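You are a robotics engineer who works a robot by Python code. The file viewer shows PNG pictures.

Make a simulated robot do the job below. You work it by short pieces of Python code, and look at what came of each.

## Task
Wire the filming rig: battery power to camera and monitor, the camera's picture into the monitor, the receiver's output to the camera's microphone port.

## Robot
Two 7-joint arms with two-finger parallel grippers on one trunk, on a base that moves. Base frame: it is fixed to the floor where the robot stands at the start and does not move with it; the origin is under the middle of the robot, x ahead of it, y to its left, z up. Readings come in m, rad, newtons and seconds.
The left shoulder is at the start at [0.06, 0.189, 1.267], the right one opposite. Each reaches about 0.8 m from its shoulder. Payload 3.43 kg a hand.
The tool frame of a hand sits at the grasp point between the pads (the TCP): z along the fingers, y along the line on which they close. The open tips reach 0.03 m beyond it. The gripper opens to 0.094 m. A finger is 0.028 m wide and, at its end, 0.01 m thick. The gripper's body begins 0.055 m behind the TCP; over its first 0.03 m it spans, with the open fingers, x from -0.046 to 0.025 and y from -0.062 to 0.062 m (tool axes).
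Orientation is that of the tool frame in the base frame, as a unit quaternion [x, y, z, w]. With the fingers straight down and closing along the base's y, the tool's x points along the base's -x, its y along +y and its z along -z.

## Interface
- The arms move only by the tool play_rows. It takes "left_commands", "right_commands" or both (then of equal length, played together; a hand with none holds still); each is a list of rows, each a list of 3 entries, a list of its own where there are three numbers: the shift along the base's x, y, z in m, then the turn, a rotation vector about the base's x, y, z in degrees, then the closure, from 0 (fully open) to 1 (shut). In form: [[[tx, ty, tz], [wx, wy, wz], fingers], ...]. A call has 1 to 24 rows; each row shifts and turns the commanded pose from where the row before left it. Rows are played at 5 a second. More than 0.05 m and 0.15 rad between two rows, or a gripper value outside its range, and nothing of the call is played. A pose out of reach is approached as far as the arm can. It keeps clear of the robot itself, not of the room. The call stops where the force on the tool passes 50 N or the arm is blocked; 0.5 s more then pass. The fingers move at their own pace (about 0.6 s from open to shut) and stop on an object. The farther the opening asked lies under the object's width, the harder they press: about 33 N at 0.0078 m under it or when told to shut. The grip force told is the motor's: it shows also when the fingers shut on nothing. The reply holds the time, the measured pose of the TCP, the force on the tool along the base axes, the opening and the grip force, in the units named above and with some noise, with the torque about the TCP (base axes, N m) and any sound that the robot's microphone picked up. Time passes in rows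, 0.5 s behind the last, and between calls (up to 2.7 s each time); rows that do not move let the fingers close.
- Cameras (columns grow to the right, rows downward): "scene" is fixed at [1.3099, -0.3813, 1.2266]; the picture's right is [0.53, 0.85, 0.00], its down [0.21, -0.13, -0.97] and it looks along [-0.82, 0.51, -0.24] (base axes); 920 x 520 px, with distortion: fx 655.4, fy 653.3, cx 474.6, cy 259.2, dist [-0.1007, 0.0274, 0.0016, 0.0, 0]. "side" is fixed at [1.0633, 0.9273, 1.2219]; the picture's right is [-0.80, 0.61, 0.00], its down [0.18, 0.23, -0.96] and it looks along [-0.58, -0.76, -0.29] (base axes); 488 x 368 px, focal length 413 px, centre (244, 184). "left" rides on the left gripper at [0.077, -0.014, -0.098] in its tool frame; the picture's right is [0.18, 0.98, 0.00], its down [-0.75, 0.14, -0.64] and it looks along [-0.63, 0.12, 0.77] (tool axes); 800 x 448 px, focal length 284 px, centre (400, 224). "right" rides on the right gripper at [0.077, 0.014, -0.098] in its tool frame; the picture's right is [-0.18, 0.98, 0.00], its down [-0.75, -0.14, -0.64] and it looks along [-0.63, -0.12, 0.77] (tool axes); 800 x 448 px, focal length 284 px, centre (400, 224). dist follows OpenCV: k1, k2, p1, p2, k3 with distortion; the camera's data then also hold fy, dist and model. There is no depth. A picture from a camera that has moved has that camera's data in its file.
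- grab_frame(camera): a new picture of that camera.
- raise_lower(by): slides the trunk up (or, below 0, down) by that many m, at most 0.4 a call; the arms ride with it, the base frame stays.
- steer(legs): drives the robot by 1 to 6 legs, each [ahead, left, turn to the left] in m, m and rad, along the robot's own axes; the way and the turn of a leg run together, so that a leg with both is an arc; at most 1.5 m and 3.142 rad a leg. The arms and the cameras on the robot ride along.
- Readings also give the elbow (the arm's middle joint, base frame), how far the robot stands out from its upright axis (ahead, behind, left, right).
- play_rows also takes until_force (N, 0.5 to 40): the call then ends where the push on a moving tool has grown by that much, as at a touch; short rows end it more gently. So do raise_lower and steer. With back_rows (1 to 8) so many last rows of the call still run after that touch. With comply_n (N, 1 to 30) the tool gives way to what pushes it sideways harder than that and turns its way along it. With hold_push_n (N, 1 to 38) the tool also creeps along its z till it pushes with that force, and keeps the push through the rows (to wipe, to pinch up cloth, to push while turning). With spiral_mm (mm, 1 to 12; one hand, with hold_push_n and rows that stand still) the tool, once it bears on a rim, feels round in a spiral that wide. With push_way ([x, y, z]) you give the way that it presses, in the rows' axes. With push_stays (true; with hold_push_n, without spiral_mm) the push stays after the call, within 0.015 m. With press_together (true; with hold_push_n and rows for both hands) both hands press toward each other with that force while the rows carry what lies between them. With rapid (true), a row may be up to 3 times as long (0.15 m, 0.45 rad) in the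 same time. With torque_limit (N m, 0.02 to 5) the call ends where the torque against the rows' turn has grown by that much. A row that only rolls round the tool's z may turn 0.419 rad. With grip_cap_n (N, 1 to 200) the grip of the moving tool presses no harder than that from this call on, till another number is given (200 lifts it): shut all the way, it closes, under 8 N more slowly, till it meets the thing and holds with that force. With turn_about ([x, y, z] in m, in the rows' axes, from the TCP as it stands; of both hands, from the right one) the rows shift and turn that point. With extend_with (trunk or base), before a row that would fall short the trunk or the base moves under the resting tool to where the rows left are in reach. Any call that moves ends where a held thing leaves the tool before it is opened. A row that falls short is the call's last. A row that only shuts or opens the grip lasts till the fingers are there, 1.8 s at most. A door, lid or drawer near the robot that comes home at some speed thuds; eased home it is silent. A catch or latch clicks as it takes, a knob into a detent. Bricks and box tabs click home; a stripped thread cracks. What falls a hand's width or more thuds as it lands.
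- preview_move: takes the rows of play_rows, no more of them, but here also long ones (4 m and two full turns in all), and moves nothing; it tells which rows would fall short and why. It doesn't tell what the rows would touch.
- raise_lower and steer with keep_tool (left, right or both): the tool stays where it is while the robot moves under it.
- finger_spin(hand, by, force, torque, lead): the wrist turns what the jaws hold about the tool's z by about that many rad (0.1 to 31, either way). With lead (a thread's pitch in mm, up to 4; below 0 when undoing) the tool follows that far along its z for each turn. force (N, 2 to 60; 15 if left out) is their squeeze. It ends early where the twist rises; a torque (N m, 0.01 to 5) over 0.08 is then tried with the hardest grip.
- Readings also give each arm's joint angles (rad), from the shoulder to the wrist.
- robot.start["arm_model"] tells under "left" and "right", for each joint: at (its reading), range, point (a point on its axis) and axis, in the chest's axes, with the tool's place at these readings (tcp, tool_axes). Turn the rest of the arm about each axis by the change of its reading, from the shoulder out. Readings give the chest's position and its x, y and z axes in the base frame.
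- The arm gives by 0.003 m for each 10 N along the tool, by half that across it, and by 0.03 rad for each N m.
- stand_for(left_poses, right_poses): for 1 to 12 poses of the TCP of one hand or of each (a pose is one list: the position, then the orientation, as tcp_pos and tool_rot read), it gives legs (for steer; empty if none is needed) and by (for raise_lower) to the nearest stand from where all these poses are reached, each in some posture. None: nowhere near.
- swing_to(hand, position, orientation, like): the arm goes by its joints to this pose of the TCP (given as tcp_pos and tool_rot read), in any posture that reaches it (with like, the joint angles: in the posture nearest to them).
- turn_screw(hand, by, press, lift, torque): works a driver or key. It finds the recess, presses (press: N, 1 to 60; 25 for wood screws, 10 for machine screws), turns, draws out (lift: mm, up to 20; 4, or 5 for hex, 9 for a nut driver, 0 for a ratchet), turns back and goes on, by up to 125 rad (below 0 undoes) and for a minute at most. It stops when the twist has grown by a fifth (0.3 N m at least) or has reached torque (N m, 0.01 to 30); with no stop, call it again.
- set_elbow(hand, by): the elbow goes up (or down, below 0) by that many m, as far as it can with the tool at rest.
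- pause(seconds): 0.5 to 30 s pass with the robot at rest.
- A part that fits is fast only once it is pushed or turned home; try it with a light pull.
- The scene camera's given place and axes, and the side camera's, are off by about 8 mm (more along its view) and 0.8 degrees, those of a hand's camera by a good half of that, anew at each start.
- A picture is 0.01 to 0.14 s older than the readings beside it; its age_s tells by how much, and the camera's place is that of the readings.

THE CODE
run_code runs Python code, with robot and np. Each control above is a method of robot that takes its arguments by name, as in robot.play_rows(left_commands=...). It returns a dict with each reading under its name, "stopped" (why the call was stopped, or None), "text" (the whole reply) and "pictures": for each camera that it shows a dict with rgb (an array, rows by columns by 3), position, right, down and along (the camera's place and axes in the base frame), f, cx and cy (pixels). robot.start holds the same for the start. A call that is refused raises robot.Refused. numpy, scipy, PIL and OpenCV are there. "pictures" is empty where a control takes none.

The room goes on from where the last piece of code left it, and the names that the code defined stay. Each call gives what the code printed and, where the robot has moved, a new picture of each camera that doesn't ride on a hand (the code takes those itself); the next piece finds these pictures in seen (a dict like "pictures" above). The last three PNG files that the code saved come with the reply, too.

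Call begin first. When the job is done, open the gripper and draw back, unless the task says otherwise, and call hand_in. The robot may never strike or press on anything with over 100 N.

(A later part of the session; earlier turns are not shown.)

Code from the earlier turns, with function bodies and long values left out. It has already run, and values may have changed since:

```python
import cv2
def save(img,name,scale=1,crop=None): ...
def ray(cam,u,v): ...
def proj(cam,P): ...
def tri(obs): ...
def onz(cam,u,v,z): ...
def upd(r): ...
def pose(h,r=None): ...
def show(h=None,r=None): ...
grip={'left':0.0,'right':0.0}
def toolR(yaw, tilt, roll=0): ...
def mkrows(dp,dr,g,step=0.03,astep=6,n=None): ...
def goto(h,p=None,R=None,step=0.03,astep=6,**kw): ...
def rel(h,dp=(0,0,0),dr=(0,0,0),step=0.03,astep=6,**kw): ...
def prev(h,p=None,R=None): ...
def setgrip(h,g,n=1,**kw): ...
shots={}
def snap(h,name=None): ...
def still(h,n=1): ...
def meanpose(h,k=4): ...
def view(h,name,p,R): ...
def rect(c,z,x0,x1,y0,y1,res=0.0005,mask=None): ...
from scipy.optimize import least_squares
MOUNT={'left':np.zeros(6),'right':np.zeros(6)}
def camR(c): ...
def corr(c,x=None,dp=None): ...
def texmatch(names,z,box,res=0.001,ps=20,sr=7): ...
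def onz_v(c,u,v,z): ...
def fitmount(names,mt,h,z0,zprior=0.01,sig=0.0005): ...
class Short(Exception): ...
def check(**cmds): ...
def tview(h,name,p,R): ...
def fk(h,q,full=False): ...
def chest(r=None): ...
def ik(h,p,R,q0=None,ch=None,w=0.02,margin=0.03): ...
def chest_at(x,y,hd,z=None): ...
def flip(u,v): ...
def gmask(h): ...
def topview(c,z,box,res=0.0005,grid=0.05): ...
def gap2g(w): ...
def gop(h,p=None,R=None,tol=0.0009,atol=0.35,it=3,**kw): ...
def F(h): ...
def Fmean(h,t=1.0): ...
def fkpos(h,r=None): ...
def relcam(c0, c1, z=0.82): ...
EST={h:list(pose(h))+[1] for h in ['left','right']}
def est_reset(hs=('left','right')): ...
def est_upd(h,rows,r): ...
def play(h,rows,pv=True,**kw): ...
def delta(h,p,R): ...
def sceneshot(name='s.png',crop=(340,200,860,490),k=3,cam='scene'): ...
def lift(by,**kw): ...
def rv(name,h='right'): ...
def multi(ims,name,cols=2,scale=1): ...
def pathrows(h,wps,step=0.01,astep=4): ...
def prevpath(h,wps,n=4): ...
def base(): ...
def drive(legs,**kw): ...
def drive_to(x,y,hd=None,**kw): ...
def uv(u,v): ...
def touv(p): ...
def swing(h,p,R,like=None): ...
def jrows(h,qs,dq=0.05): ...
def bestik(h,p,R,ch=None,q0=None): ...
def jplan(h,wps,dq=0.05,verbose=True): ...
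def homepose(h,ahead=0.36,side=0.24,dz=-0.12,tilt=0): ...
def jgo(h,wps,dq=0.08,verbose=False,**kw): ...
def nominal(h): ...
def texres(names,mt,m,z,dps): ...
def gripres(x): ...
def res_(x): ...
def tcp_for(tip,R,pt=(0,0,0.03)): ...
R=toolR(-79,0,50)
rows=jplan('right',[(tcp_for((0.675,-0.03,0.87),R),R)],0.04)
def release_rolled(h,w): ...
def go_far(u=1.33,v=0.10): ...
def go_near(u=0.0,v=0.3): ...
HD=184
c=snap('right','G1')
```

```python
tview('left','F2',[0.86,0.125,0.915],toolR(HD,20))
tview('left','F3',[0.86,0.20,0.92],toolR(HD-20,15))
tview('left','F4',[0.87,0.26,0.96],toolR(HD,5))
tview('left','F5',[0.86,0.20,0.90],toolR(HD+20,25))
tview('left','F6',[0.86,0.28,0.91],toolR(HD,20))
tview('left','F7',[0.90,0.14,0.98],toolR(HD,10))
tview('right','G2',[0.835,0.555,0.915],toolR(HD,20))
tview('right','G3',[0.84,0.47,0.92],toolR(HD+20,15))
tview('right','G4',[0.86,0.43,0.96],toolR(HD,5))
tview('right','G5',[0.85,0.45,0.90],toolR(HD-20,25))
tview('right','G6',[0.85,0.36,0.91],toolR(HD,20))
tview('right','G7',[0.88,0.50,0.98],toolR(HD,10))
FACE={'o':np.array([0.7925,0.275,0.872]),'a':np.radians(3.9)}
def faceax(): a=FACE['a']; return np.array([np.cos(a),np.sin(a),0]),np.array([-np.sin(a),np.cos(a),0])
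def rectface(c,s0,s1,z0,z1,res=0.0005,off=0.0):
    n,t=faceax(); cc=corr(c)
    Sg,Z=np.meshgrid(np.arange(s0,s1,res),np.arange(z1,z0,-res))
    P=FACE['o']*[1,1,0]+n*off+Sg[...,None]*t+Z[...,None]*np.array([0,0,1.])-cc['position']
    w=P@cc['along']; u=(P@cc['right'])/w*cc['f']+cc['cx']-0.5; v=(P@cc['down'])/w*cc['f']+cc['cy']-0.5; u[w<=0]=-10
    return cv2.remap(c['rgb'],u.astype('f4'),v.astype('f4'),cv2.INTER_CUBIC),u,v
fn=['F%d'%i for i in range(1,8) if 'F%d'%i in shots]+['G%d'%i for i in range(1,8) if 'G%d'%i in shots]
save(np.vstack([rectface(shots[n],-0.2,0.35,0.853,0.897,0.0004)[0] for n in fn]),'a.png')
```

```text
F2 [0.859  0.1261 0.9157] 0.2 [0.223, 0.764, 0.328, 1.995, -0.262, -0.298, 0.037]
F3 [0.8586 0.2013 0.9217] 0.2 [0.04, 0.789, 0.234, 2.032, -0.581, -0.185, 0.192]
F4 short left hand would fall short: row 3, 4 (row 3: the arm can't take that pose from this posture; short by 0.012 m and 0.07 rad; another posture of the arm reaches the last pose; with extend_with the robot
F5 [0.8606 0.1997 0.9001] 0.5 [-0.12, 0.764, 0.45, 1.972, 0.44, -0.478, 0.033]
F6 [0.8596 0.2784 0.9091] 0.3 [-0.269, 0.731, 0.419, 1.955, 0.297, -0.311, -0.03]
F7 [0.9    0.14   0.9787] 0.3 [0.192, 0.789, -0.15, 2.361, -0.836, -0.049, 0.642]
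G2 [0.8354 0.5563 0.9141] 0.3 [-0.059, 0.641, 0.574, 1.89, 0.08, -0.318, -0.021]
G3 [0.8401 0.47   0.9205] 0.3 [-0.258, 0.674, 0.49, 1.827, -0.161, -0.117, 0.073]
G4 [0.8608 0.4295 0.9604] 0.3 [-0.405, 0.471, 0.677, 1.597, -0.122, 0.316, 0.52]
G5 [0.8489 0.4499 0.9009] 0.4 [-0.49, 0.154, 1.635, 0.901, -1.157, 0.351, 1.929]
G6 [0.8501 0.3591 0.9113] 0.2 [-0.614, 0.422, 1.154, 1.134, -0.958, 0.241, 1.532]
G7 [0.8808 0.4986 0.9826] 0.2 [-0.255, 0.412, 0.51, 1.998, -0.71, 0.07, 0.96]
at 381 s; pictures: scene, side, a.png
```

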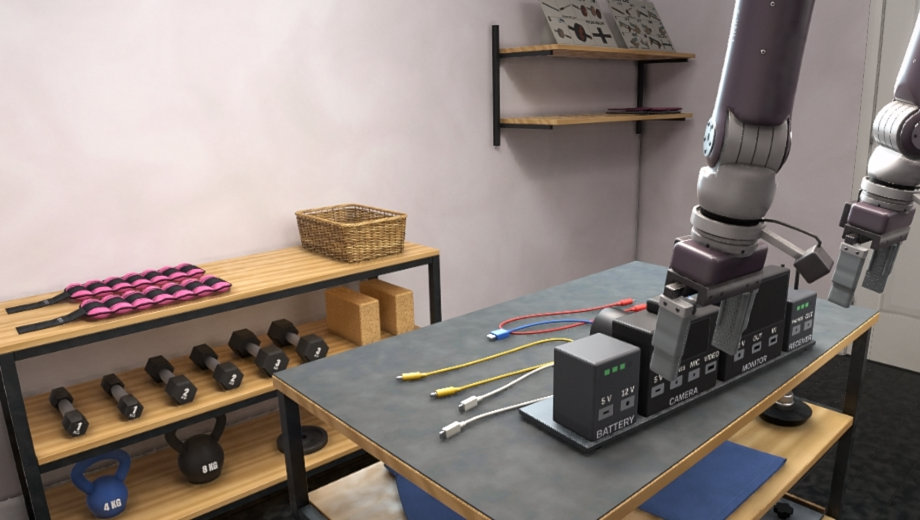

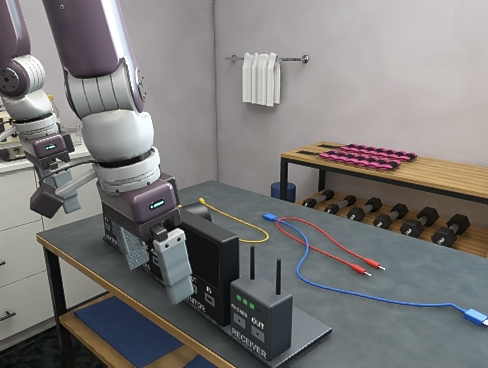

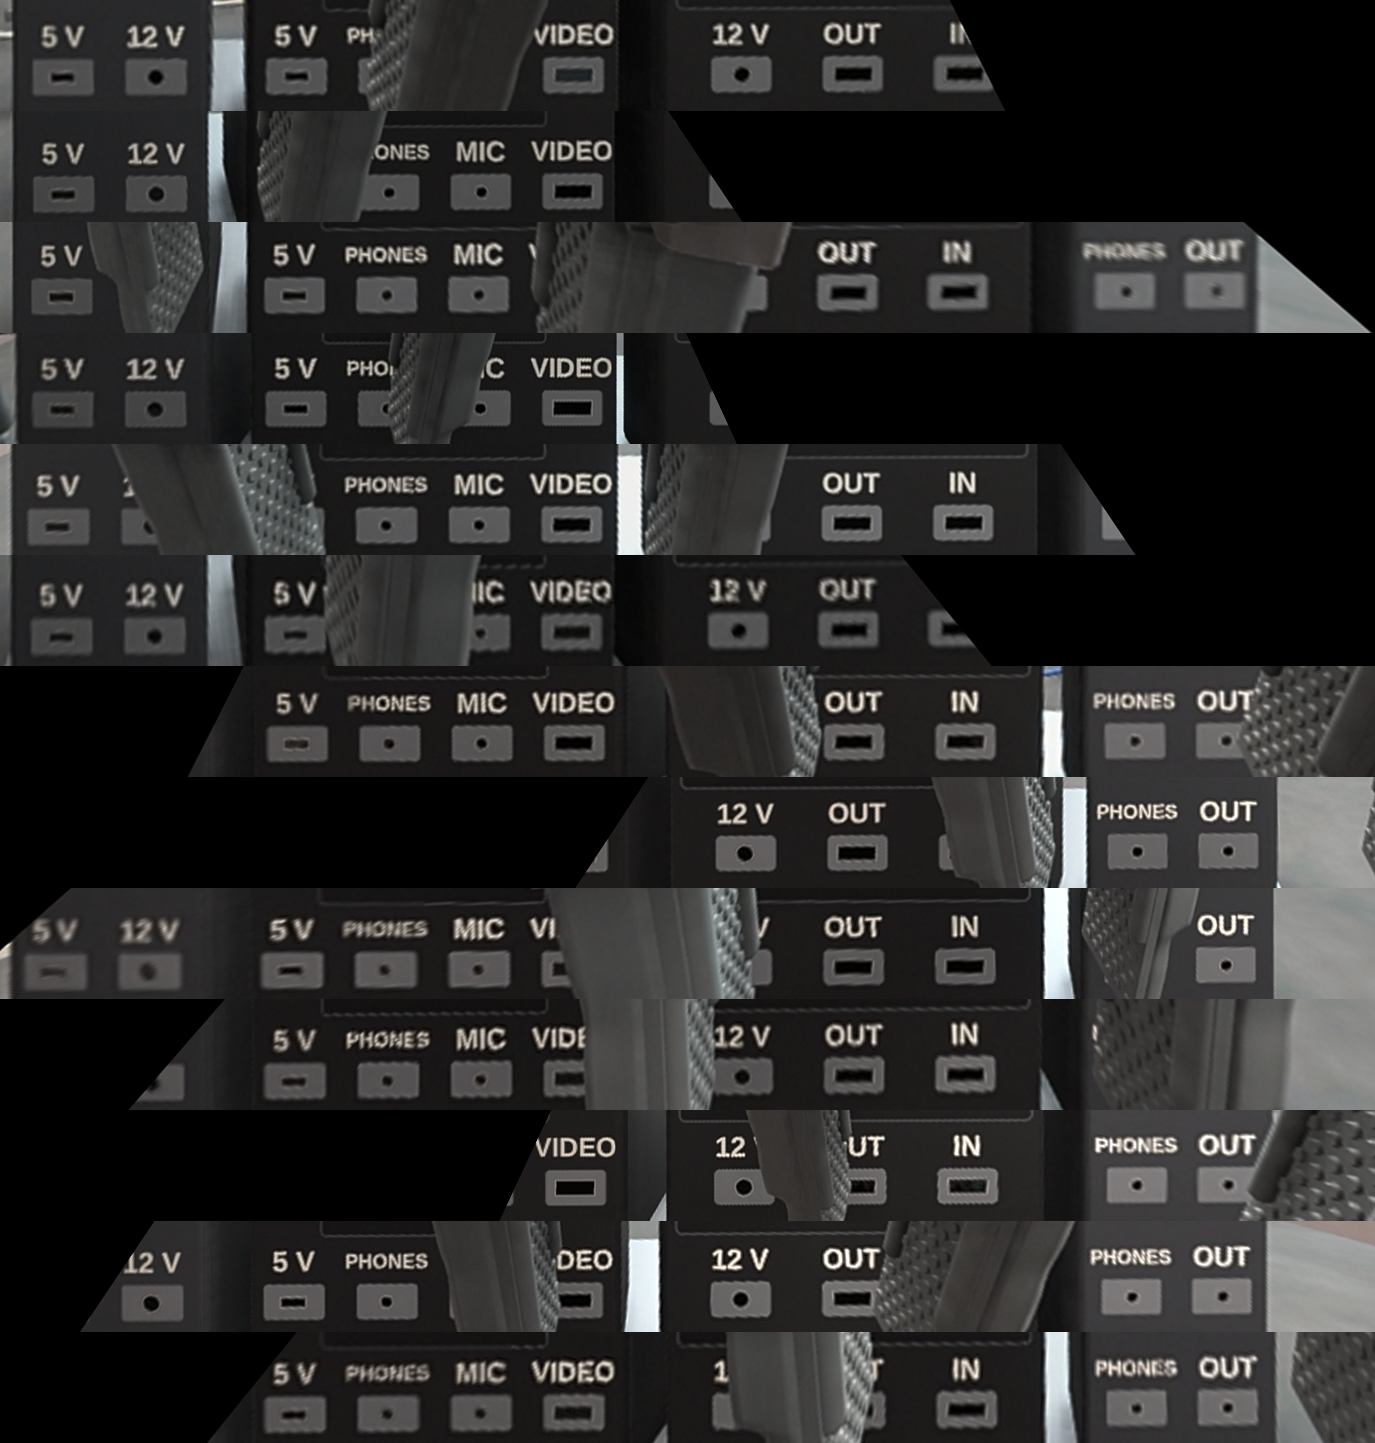

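```python
PN=['b5','b12','c5','cph','cmic','cvid','m12','mout','min','rph','rout']
PS=dict(zip(PN,-0.2+0.0004*np.array([62,155,295,387,480,573,741,853,965,1135,1227])))
PZ=0.8665
def portP(k,off=0):
    n,t=faceax(); return FACE['o']*[1,1,0]+t*PS[k]+[0,0,PZ]+n*off
def detect(c,keys=PN,thr=0.8,sr=0.006,usemask=True):
    out={}; res=0.0002
    for k in keys:
        im,u,v=rectface(c,PS[k]-0.016-sr,PS[k]+0.016+sr,PZ-0.0095-sr,PZ+0.0095+sr,res)
        if u.min()<0 or u.max()>c['rgb'].shape[1]-1 or v.min()<0 or v.max()>c['rgb'].shape[0]-1: continue
        g=im.astype('f4').mean(2)
        X,Y=np.meshgrid(np.arange(-80,81)*res,np.arange(-47,48)*res)
        T=((abs(X)<0.012)&(abs(Y)<0.007)).astype('f4')
        if k in('b5','c5'): T[(abs(X)<0.0045)&(abs(Y)<0.0016)]=0
        elif k in('cvid','mout','min'): T[(abs(X)<0.0073)&(abs(Y)<0.0026)]=0
        elif k in('b12','m12'): T[np.hypot(X,Y)<0.003]=0
        else: T[np.hypot(X,Y)<0.002]=0
        T=cv2.GaussianBlur(T,(0,0),2.5)
        m=cv2.matchTemplate(g,T,cv2.TM_CCOEFF_NORMED); a,b=np.unravel_index(m.argmax(),m.shape)
        if m[a,b]<thr or a in(0,m.shape[0]-1) or b in(0,m.shape[1]-1): continue
        dy=0.5*(m[a-1,b]-m[a+1,b])/(m[a-1,b]-2*m[a,b]+m[a+1,b]); dx=0.5*(m[a,b-1]-m[a,b+1])/(m[a,b-1]-2*m[a,b]+m[a,b+1])
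        xy=(float(b+80+dx),float(a+47+dy))
        out[k]=(np.array([cv2.getRectSubPix(u.astype('f4'),(1,1),xy)[0,0],cv2.getRectSubPix(v.astype('f4'),(1,1),xy)[0,0]])+0.5,float(m[a,b]))
    return out
DET={n:detect(shots[n],thr=0.88) for n in fn}
for n in fn: print(n,{k:round(v[1],2) for k,v in DET[n].items()})
def fitports(fn,freemount=True):
    def unpack(x): return x[0],x[1],x[2],x[3:14],x[14:20],x[20:26],x[26:].reshape(-1,6)
    def res_(x):
        ox,a,z,ss,mL,mR,d=unpack(x); t=np.array([-np.sin(a),np.cos(a),0]); out=[]
        for i,n in enumerate(fn):
            if not DET[n]: continue
            c=corr(shots[n],MOUNT[shots[n]['hand']]+(mL if shots[n]['hand']=='left' else mR),d[i])
            P=[np.array([ox,0.275,z])+t*ss[PN.index(k)] for k in DET[n]]
            out+=list(((proj(c,P)-np.array([v[0] for v in DET[n].values()]))/0.25).ravel())
        w=np.array([.0005]*3+[.002]*3)
        return np.r_[out,(d/np.array([.0006]*3+[.002]*3)).ravel(),mL/w,mR/w]
    x0=np.r_[FACE['o'][0],FACE['a'],PZ,[PS[k] for k in PN],np.zeros(12+6*len(fn))]
    s=least_squares(res_,x0,x_scale=1e-3,loss='soft_l1',f_scale=2); return s,unpack(s.x)
s,(ox,a,z,ss,mL,mR,d)=fitports(fn)
print(ox,np.degrees(a),z,ss,np.diff(ss)); print(mL,mR,d.std(0)); print('rms px',0.25*np.sqrt(np.mean(s.fun[:-12-6*len(fn)]**2)))
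print(np.sqrt(np.diag(np.linalg.inv(s.jac.T@s.jac)))[:5])
```

```text
F1 {'b5': 0.95, 'b12': 0.94, 'c5': 0.97, 'cvid': 0.98, 'm12': 0.97, 'mout': 0.96}
F2 {'b5': 0.94, 'b12': 0.94, 'cph': 0.89, 'cmic': 0.98, 'cvid': 0.96}
F3 {'b5': 0.94, 'c5': 0.97, 'cph': 0.98, 'cmic': 0.98, 'mout': 0.96, 'min': 0.96, 'rph': 0.98, 'rout': 0.98}
F5 {'b5': 0.96, 'b12': 0.95, 'c5': 0.97, 'cvid': 0.95}
F6 {'b5': 0.95, 'cph': 0.97, 'cmic': 0.97, 'cvid': 0.95, 'mout': 0.96, 'min': 0.96}
F7 {'b5': 0.96, 'b12': 0.95, 'cvid': 0.97, 'm12': 0.98, 'mout': 0.97}
G1 {'c5': 0.98, 'cph': 0.98, 'cmic': 0.98, 'cvid': 0.96, 'min': 0.97, 'rph': 0.98}
G2 {'m12': 0.97, 'mout': 0.96, 'rph': 0.95, 'rout': 0.96}
G3 {'b12': 0.95, 'c5': 0.97, 'cph': 0.98, 'cmic': 0.97, 'mout': 0.96, 'min': 0.96, 'rout': 0.96}
G4 {'c5': 0.97, 'cph': 0.97, 'cmic': 0.97, 'mout': 0.96, 'min': 0.96}
G5 {'min': 0.96, 'rph': 0.97}
G6 {'c5': 0.95, 'cph': 0.97, 'm12': 0.96, 'rph': 0.97, 'rout': 0.97}
G7 {'cph': 0.98, 'cmic': 0.98, 'cvid': 0.97, 'min': 0.96, 'rph': 0.98, 'rout': 0.97}
0.7926850624378903 4.241213924392756 0.8660123431234381 [-0.1747 -0.1378 -0.0819 -0.045  -0.0081  0.0288  0.0962  0.141   0.1859  0.2542  0.2911] [0.0369 0.056  0.0369 0.0369 0.0369 0.0674 0.0448 0.0449 0.0683 0.0368]
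[-0.0001 -0.0001  0.0001  0.0005  0.0003  0.0007] [ 0.0001  0.0001 -0.0004  0.0004  0.0012  0.0014] [0.0003 0.0003 0.0006 0.0005 0.0011 0.0007]
rms px 0.03819562805690632
[0.0006 0.0019 0.0006 0.0007 0.0006]
at 381 s; pictures: none, as the robot has not moved
```

```python
FACE['o']=np.array([ox,0.275,0.866]); FACE['a']=a; PZ=0.8660
mid=(ss[0]+ss[-1])/2
PS=dict(zip(PN,mid+(ss-mid)*1.0025))
MOUNT['left']=MOUNT['left']+mL; MOUNT['right']=MOUNT['right']+mR
for k in PN: print(k,portP(k))
HD=180+np.degrees(a)
def facegrid(c,s0,s1,z0,z1,res=0.0004,grid=0.02,off=0):
    im=np.ascontiguousarray(rectface(c,s0,s1,z0,z1,res,off)[0]); im=np.clip(im.astype('f4')*1.6,0,255).astype('u1'); ov=im.copy(); H,W=im.shape[:2]
    for z_ in np.arange(np.ceil(z0/grid)*grid,z1,grid):
        v=int(round((z1-z_)/res)); cv2.line(ov,(0,v),(W,v),(0,255,0),1); cv2.putText(im,'%.2f'%z_,(2,v-2),0,0.45,(0,255,0),1)
    for s_ in np.arange(np.ceil(s0/grid)*grid,s1,grid):
        u=int(round((s_-s0)/res)); cv2.line(ov,(u,0),(u,H),(0,255,0),1); cv2.putText(im,'%.2f'%s_,(u+2,12),0,0.4,(0,255,0),1)
    return cv2.addWeighted(im,0.8,ov,0.2,0)
save(np.vstack([facegrid(shots[n],-0.22,0.34,0.82,1.0) for n in ['F7','G7']]),'a.png')
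rel('left',[0.03,0,0.1]); rel('right',[0.03,0,0.1])
jgo('left',[homepose('left',dz=-0.06)]); jgo('right',[homepose('right',dz=-0.06)]); show()
```

```text
b5 [0.8056 0.1002 0.866 ]
b12 [0.8029 0.1371 0.866 ]
c5 [0.7988 0.193  0.866 ]
cph [0.796  0.2299 0.866 ]
cmic [0.7933 0.2668 0.866 ]
cvid [0.7906 0.3036 0.866 ]
m12 [0.7856 0.371  0.866 ]
mout [0.7822 0.4159 0.866 ]
min [0.7789 0.4607 0.866 ]
rph [0.7738 0.529  0.866 ]
rout [0.7711 0.5659 0.866 ]
Traceback (most recent call last):
  File "code50", line 16, in <module>
    rel('left',[0.03,0,0.1]); rel('right',[0.03,0,0.1])
    ~~~^^^^^^^^^^^^^^^^^^^^^
  File "code5", line 36, in rel
    return play(h,mkrows(dp,dr,grip[h],step,astep),**kw)
  File "code21", line 19, in play
    if pv and any(np.any(r_[0]) or np.any(r_[1]) for r_ in ch): check(**{h+'_commands':ch})
                                                                ~~~~~^^^^^^^^^^^^^^^^^^^^^^
  File "code11", line 24, in check
    if 'every row is in reach' not in t: raise Short(t)
                                         ^^^^^^^^^^^^^^
Short: left hand would fall short: row 4 (row 4: joint 4, 5 at its end (1 is at the shoulder); short by 0.018 m and 0.017 rad; another posture of the arm reaches the last pose; with extend_with the robot looks for a place from which the rows are in reach)
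at 381 s; pictures: scene, side, a.png
```

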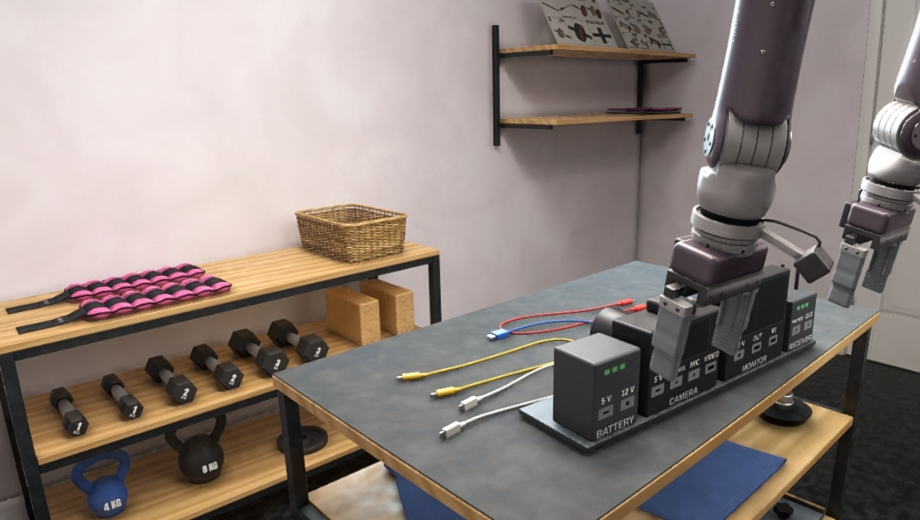

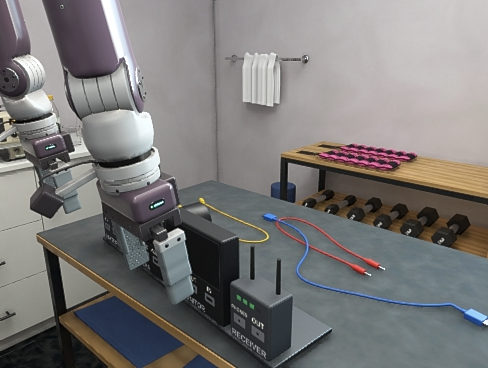

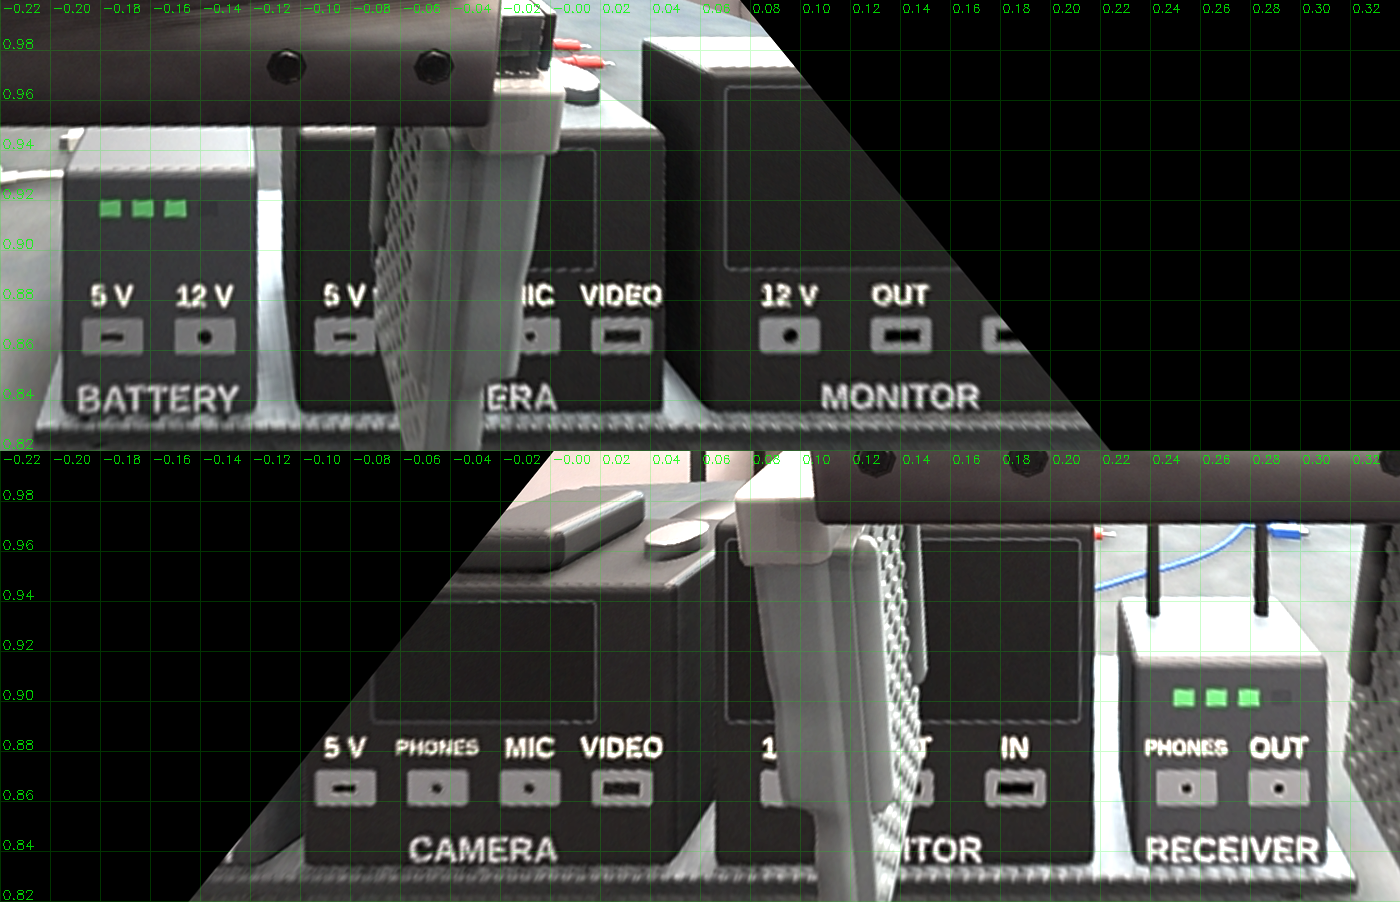

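```python
jgo('left',[homepose('left',dz=-0.06)],verbose=True); jgo('right',[homepose('right',dz=-0.06)],verbose=True); show()
drive_to(*uv(1.25,-0.22),-169)
drive_to(*uv(1.16,-0.22),-169)
print(touv(base()),chest()[0])
grip['right']=gap2g(0.02)
R=toolR(-73,0,0)
jgo('right',[((0.66,0.03,1.10),toolR(-130,0)),(tcp_for((0.63,0.02,0.88),R),R)],verbose=True); show('right')
c=snap('right','w_c'); save(c['rgb'],'a.png',2)
save(topview(c,0.832,(0.56,0.72,-0.07,0.09),0.0002,0.01),'b.png')
```

```text
q [ 0.18  0.34 -0.36  2.36 -0.    0.8  -0.18] 0.0 0.0
12 rows; min [0.8956 0.1    0.995 ] max [0.9391 0.146  1.165 ]
q [ 0.16  0.03  0.25  2.04  0.    0.83 -0.16] 0.0 0.0
14 rows; min [0.861  0.5143 0.9936] max [0.9022 0.6253 1.1644]
left p [0.9412 0.1453 1.1676] q [ 0.999  0.038 -0.001  0.   ] F [-0.3, 0.8, -0.6] T [-0.02, 0.01, 0.02] gap 0.094 gf 0.2 j [0.183, 0.333, -0.349, 2.361, 0.0, 0.792, -0.18]
right p [0.9029 0.6258 1.1665] q [0.999 0.037 0.    0.   ] F [0.3, -0.1, -0.3] T [0.03, 0.0, -0.02] gap 0.0942 gf 0.0 j [0.161, 0.162, -0.005, 2.183, 0.0, 0.799, -0.162]
base [ 1.2611  0.0272 -2.963 ] stands [0.408, 0.263, 0.305, 0.3]
base [ 1.1849  0.0043 -2.954 ] stands [0.408, 0.254, 0.306, 0.299]
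(np.float64(1.1639505283472562), np.float64(-0.221868581732843)) [1.1826 0.0041 1.2274]
q [-0.14  0.7  -0.05  1.63  0.    0.86 -0.54] 0.0 0.0
q [-0.14  1.18 -0.02  1.39  0.    0.59 -1.54] 0.0 0.0
20 rows; min [0.6276 0.0217 0.9092] max [0.7607 0.1551 1.1619]
right p [0.6297 0.0186 0.91  ] q [0.595 0.804 0.    0.001] F [0.9, 0.0, 0.7] T [0.01, 0.01, 0.0] gap 0.0204 gf 0.1 j [-0.145, 1.119, 0.089, 1.339, 0.002, 0.593, -1.531]
at 400 s; pictures: scene, side, a.png, b.png
```

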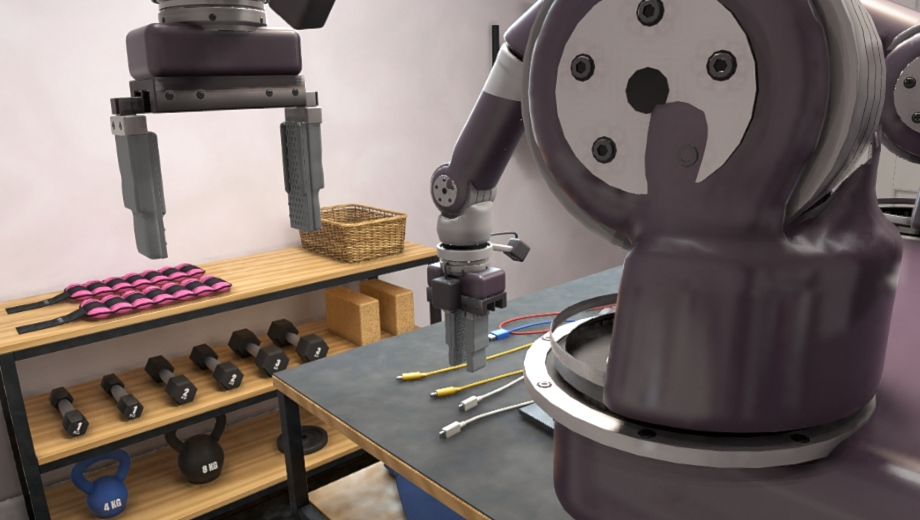

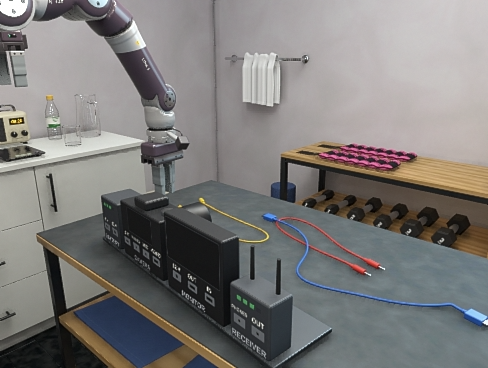

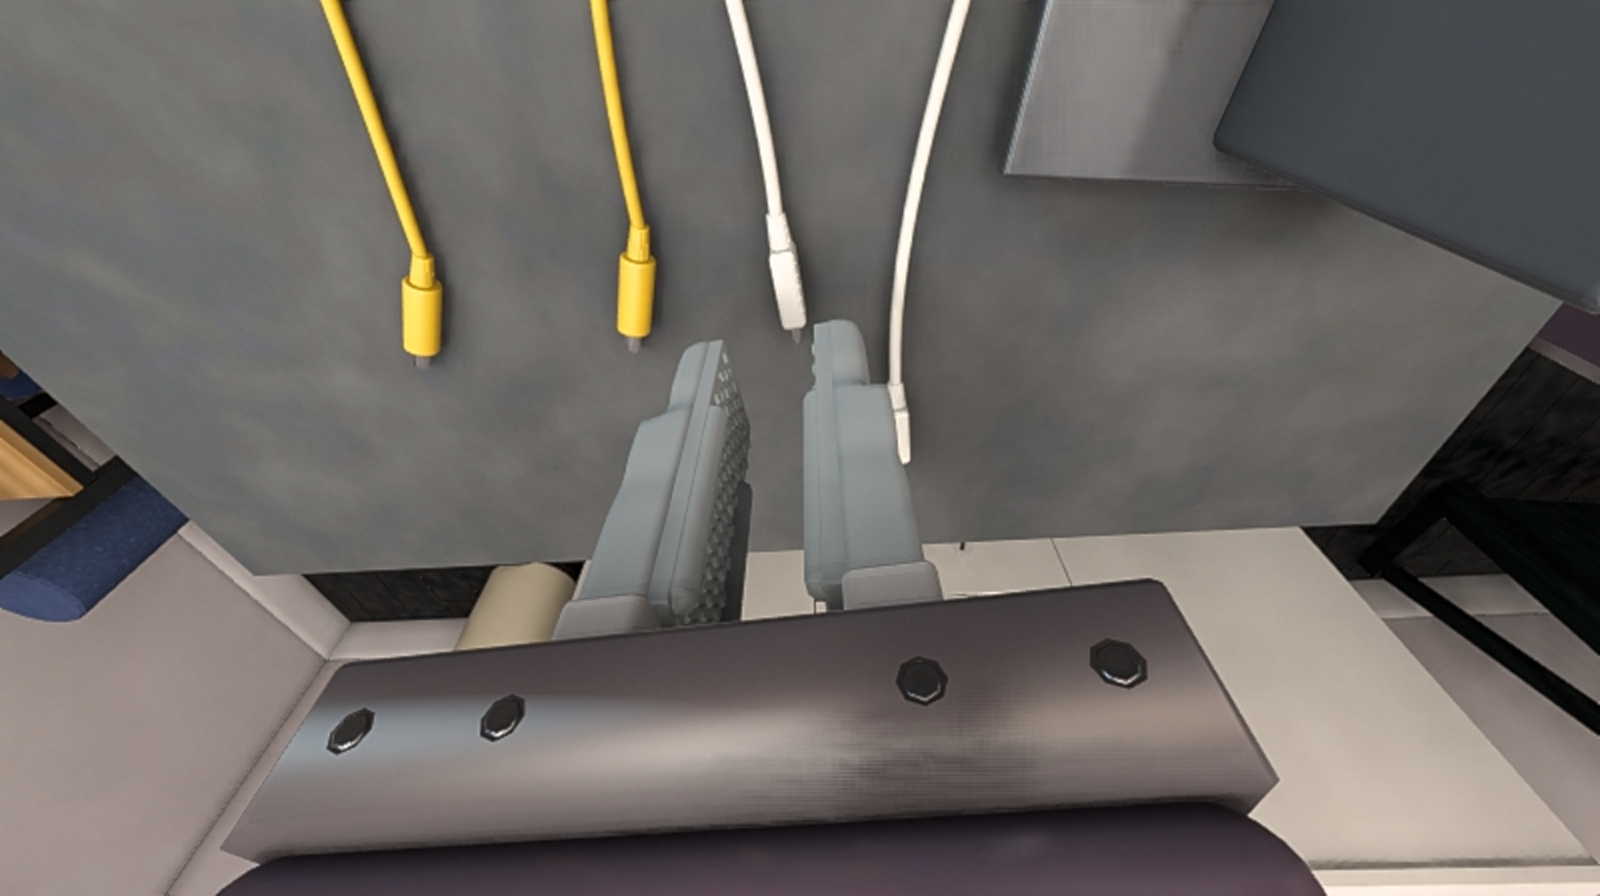

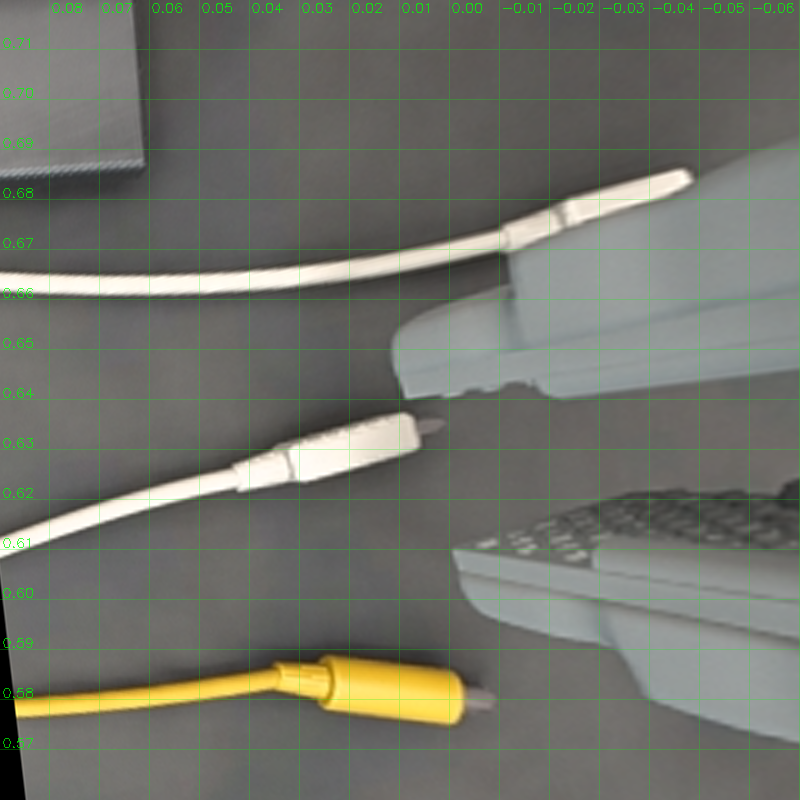

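```python
R=toolR(-75,0,0)
goto('right',tcp_for((0.6303,0.0195,0.842),R),R,step=0.01)
r=goto('right',tcp_for((0.6303,0.0195,0.826),R),R,step=0.002,until_force=4); show('right')
setgrip('right',1.0,grip_cap_n=200); show('right')
goto('right',(0.625,0.04,0.93),R,step=0.01)
goto('right',(0.63,0.11,1.05),toolR(-110,0),step=0.01,astep=4); show('right')
c=snap('right'); save(c['rgb'],'a.png',2)
jgo('left',[((0.80,-0.20,1.06),toolR(140,5))],verbose=True)
_=rv('b.png','left')
```

```text
right p [0.6301 0.0181 0.8554] q [ 0.609  0.794  0.    -0.001] F [-0.4, -0.2, -0.5] T [-0.04, -0.02, 0.03] gap 0.0204 gf 0.0 j [-0.147, 1.26, 0.105, 1.232, -0.002, 0.543, -1.494]
right p [0.6306 0.0179 0.8554] q [ 0.609  0.794  0.001 -0.002] F [1.0, -0.4, -0.9] T [-0.02, 0.0, -0.01] gap 0.007 gf 32.1 j [-0.147, 1.26, 0.105, 1.234, -0.002, 0.543, -1.492]
right p [0.6297 0.1087 1.0518] q [ 0.82   0.573  0.    -0.002] F [-0.7, 0.0, 0.4] T [0.0, 0.01, -0.05] gap 0.007 gf 32.9 j [0.038, 0.749, 0.072, 1.546, -0.005, 0.773, -1.063]
q [-0.13  0.65 -0.25  2.26  0.15  0.42 -0.89] 0.0 0.0
9 rows; min [ 0.8003 -0.2929  1.0583] max [ 0.8669 -0.2001  1.1551]
at 413 s; pictures: scene, side, a.png, b.png
```

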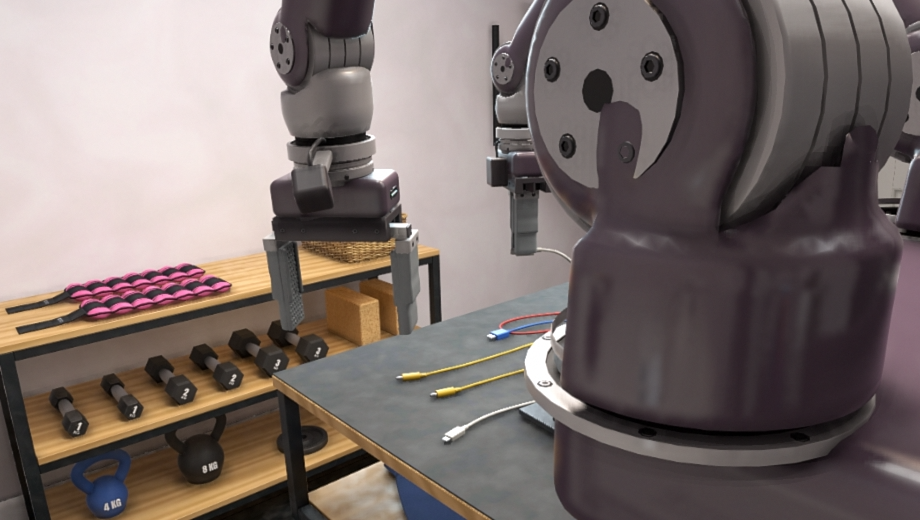

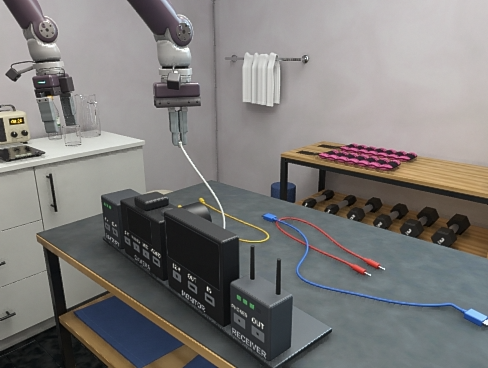

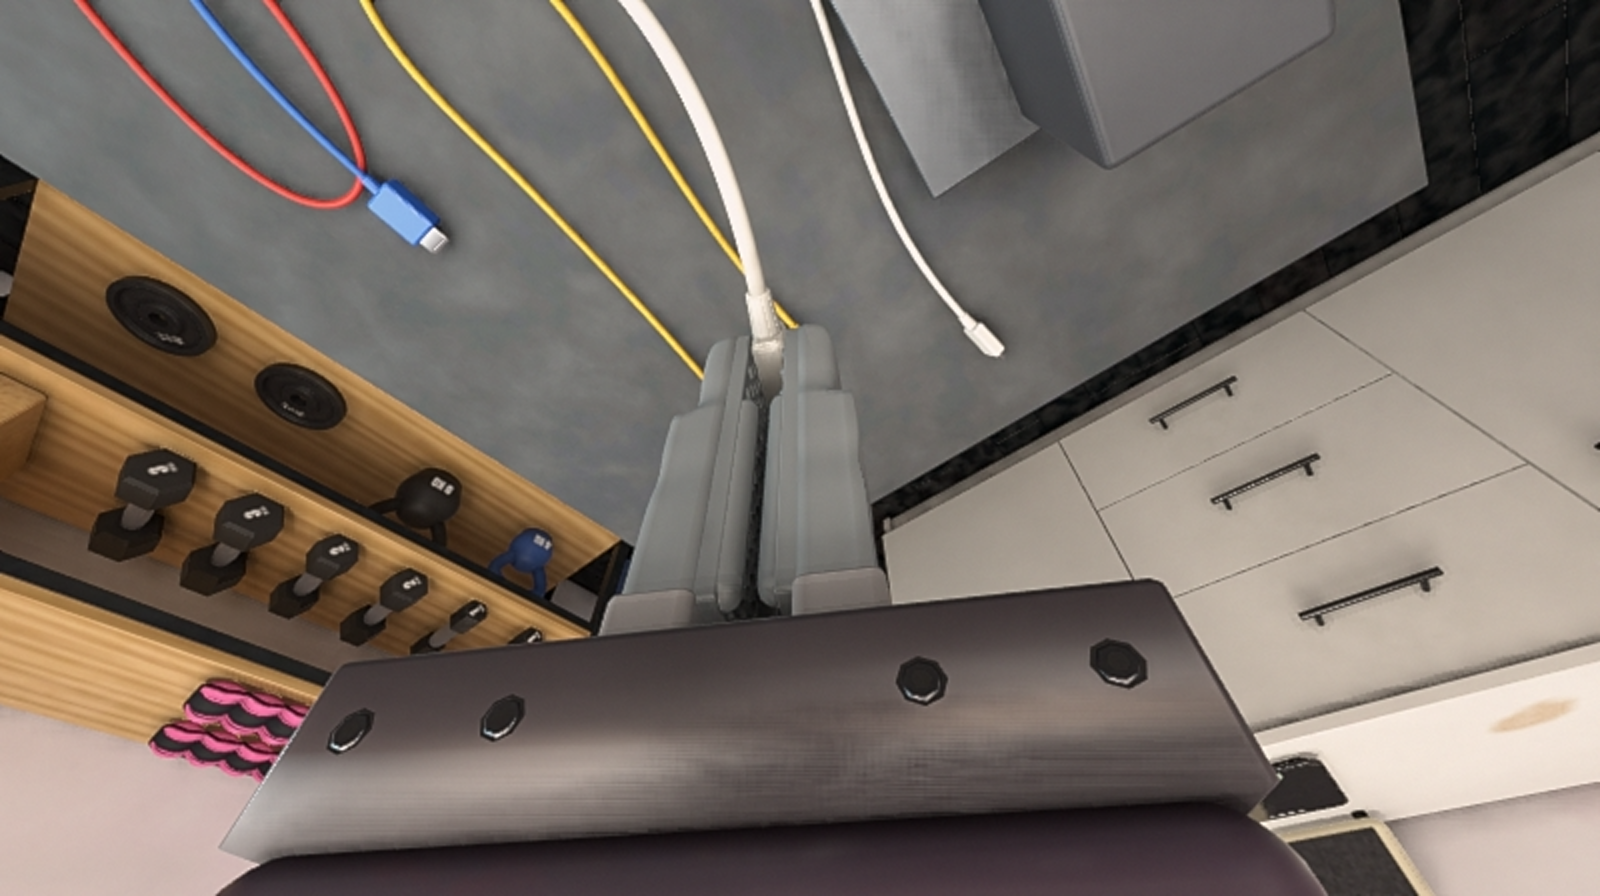

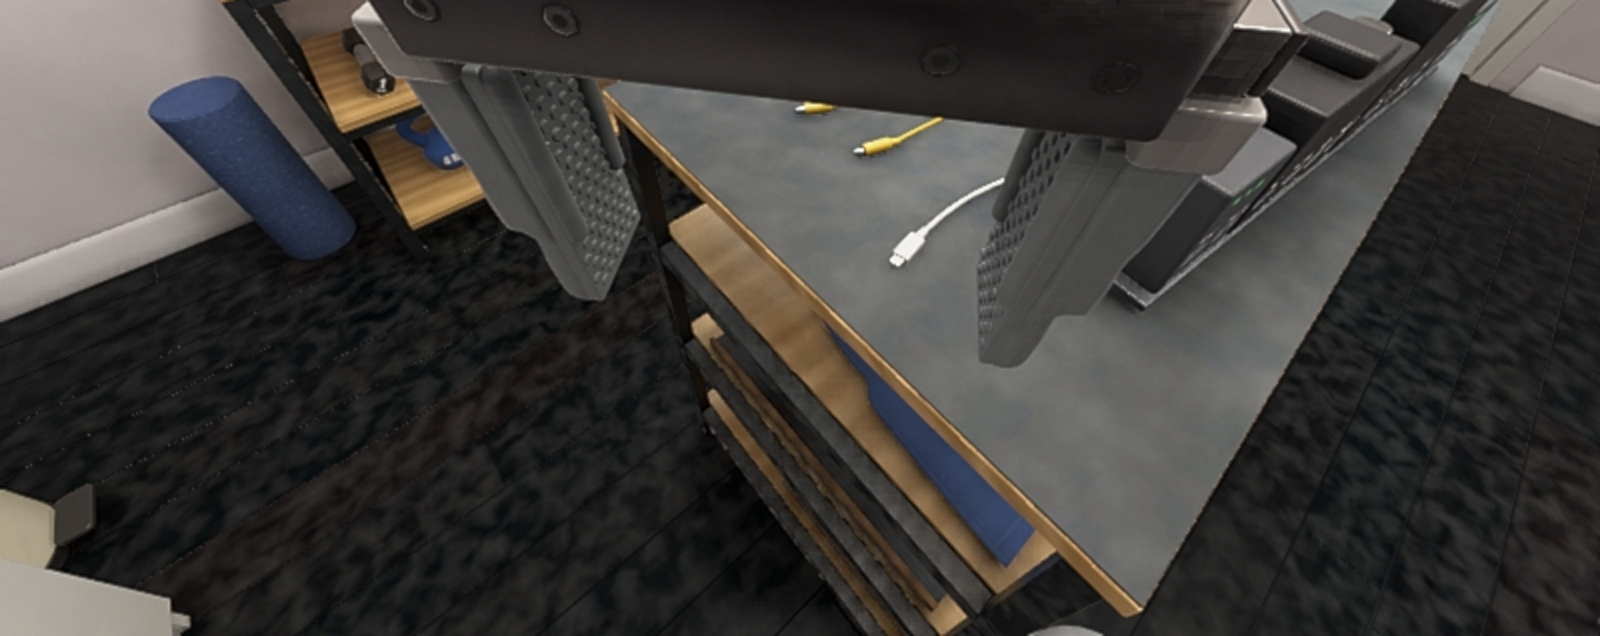

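```python
drive_to(*uv(1.16,-0.08),-169)
grip['left']=gap2g(0.028)
R=toolR(-68,12)
jgo('left',[((0.72,-0.08,1.03),toolR(-140,5)),(tcp_for((0.68,-0.035,0.875),R),R)],verbose=True); show()
c=snap('left','w_d'); save(c['rgb'],'a.png',2)
save(topview(c,0.827,(0.62,0.74,-0.08,0.04),0.00015,0.01),'b.png')
```

```text
base [ 1.1529  0.1459 -2.945 ] stands [0.577, 0.251, 0.263, 0.291]
q [-0.16  0.81 -0.23  2.03 -0.12  0.46  0.77] 0.0 0.0
q [-0.33  1.28 -0.22  1.56 -0.3   0.65  2.35] 0.0 0.0
41 rows; min [ 0.6769 -0.0792  0.9022] max [ 0.768  -0.0284  1.0606]
left p [ 0.6771 -0.0291  0.9032] q [ 0.555  0.825 -0.057  0.084] F [1.4, 0.8, 1.7] T [0.0, -0.02, 0.03] gap 0.0278 gf 0.1 j [-0.333, 1.223, -0.129, 1.531, -0.304, 0.639, 2.349]
right p [0.5979 0.2442 1.0514] q [0.818 0.575 0.    0.   ] F [-0.2, 0.1, -0.1] T [-0.01, -0.01, 0.0] gap 0.007 gf 33.6 j [0.038, 0.744, 0.075, 1.553, -0.005, 0.768, -1.065]
at 425 s; pictures: scene, side, a.png, b.png
```

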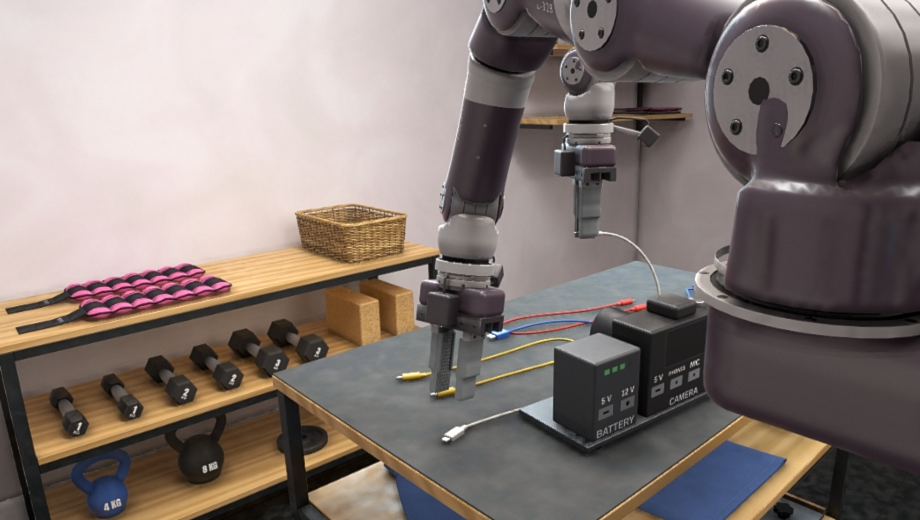

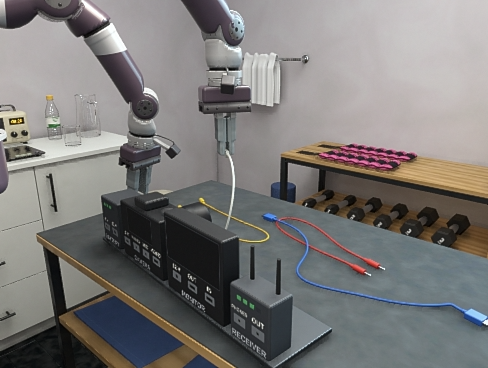

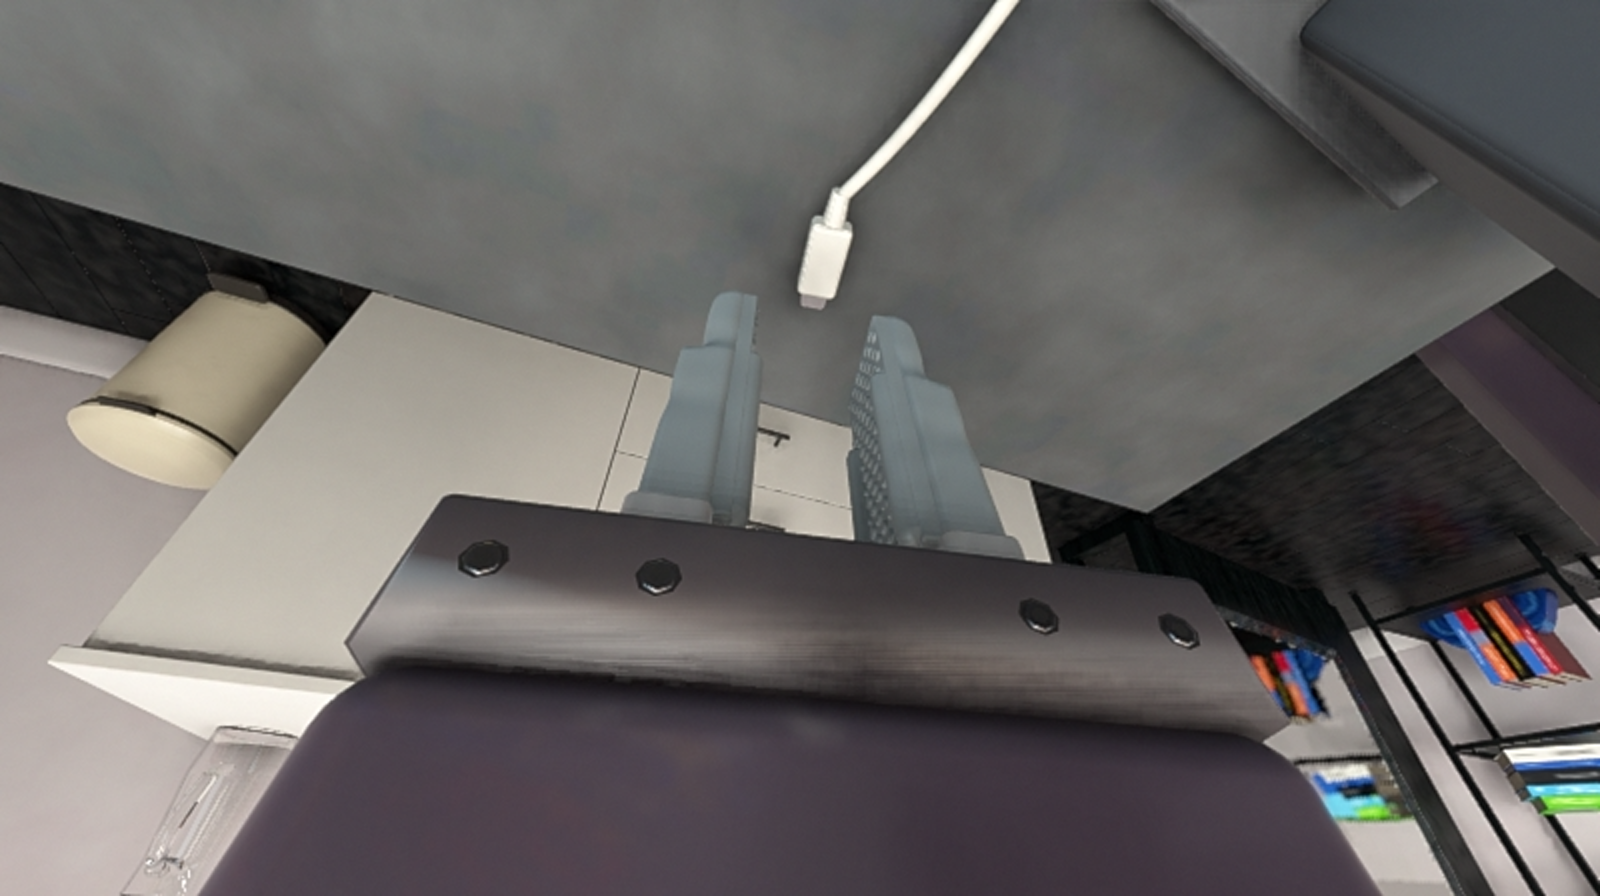

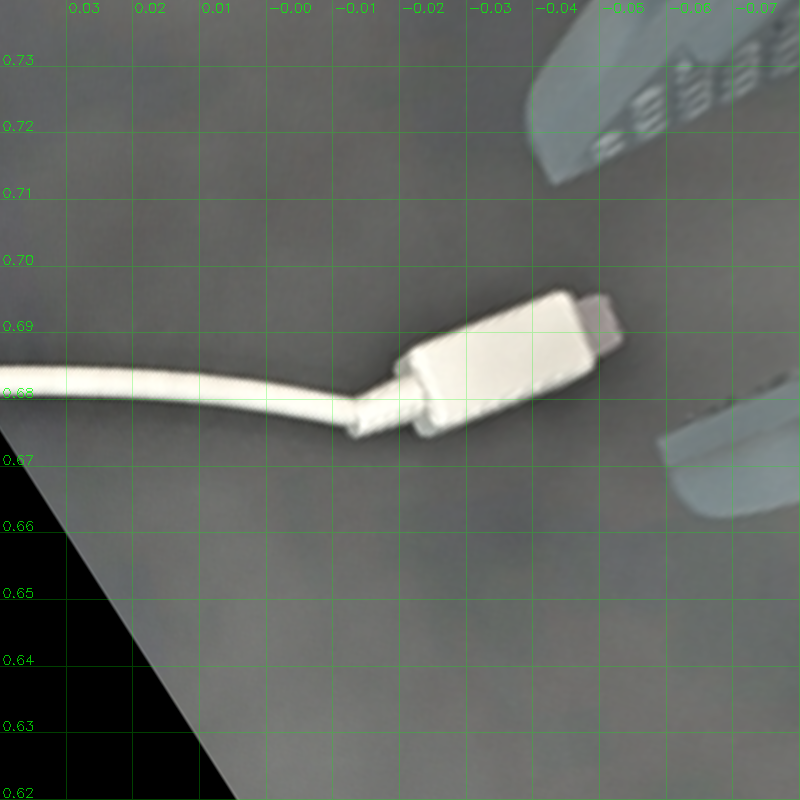

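```python
def hd2(a): a=np.radians(a); return np.array([np.cos(a),np.sin(a),0])
def grasp_pose(front,heading,tilt,margin=0.003,h0=0.0007):
    R=toolR(heading,tilt)
    corner=np.array([front[0],front[1],0.])-hd2(heading)*margin   # foremost fingertip corner
    corner[2]=0.8203+h0+0.028*np.sin(np.radians(tilt))
    return corner-R.apply([-0.014,0,0.03]),R
def do_grasp(h,front,heading,tilt,margin=0.003,name=None):
    p,R=grasp_pose(front,heading,tilt,margin)
    goto(h,p+[0,0,0.02],R,step=0.01,astep=3); goto(h,p+[0,0,0.005],R,step=0.004)
    c1=snap(h)
    r=rel(h,[0,0,-0.009],step=0.0006,until_force=2.5); show(h); print('planned',p)
    if not r['stopped']: print('no touch!'); return
    print('F',Fmean(h,0.6))
    c2=snap(h); setgrip(h,1.0); print('F',Fmean(h,0.6)); show(h); c3=snap(h,name)
    rel(h,[0,0,0.02],step=0.004); show(h); c4=snap(h)
    multi([c['rgb'][90:290,300:500] for c in (c1,c2,c3,c4)],'a.png',4,2)
do_grasp('left',(0.6905,-0.047),-69,6,name='gw2')
```

```text
STOPPED: stopped in row 13 (left hand): the force on the tool changed by as much as was asked; the commanded pose now lies on the row's line, as far along as the tool got
left p [ 0.684  -0.0286  0.8514] q [ 0.565  0.823 -0.03   0.043] F [0.5, 0.9, -0.6] T [-0.03, 0.0, 0.0] gap 0.0278 gf 0.2 j [-0.297, 1.306, -0.08, 1.506, -0.211, 0.464, 2.231]
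planned [ 0.6833 -0.0283  0.8523]
F [ 0.9 -0.7 -0.8]
F [ 0.6 -0.1  0.5]
left p [ 0.6838 -0.0284  0.8518] q [ 0.565  0.824 -0.03   0.043] F [0.6, -0.1, 0.5] T [0.04, 0.01, 0.02] gap 0.012 gf 18.3 j [-0.297, 1.306, -0.08, 1.503, -0.211, 0.469, 2.229]
left p [ 0.6839 -0.0281  0.8716] q [ 0.564  0.824 -0.03   0.043] F [-0.3, -0.1, -0.1] T [-0.01, 0.0, -0.01] gap 0.012 gf 18.0 j [-0.297, 1.248, -0.08, 1.545, -0.204, 0.485, 2.222]
at 434 s; pictures: scene, side, a.png
```

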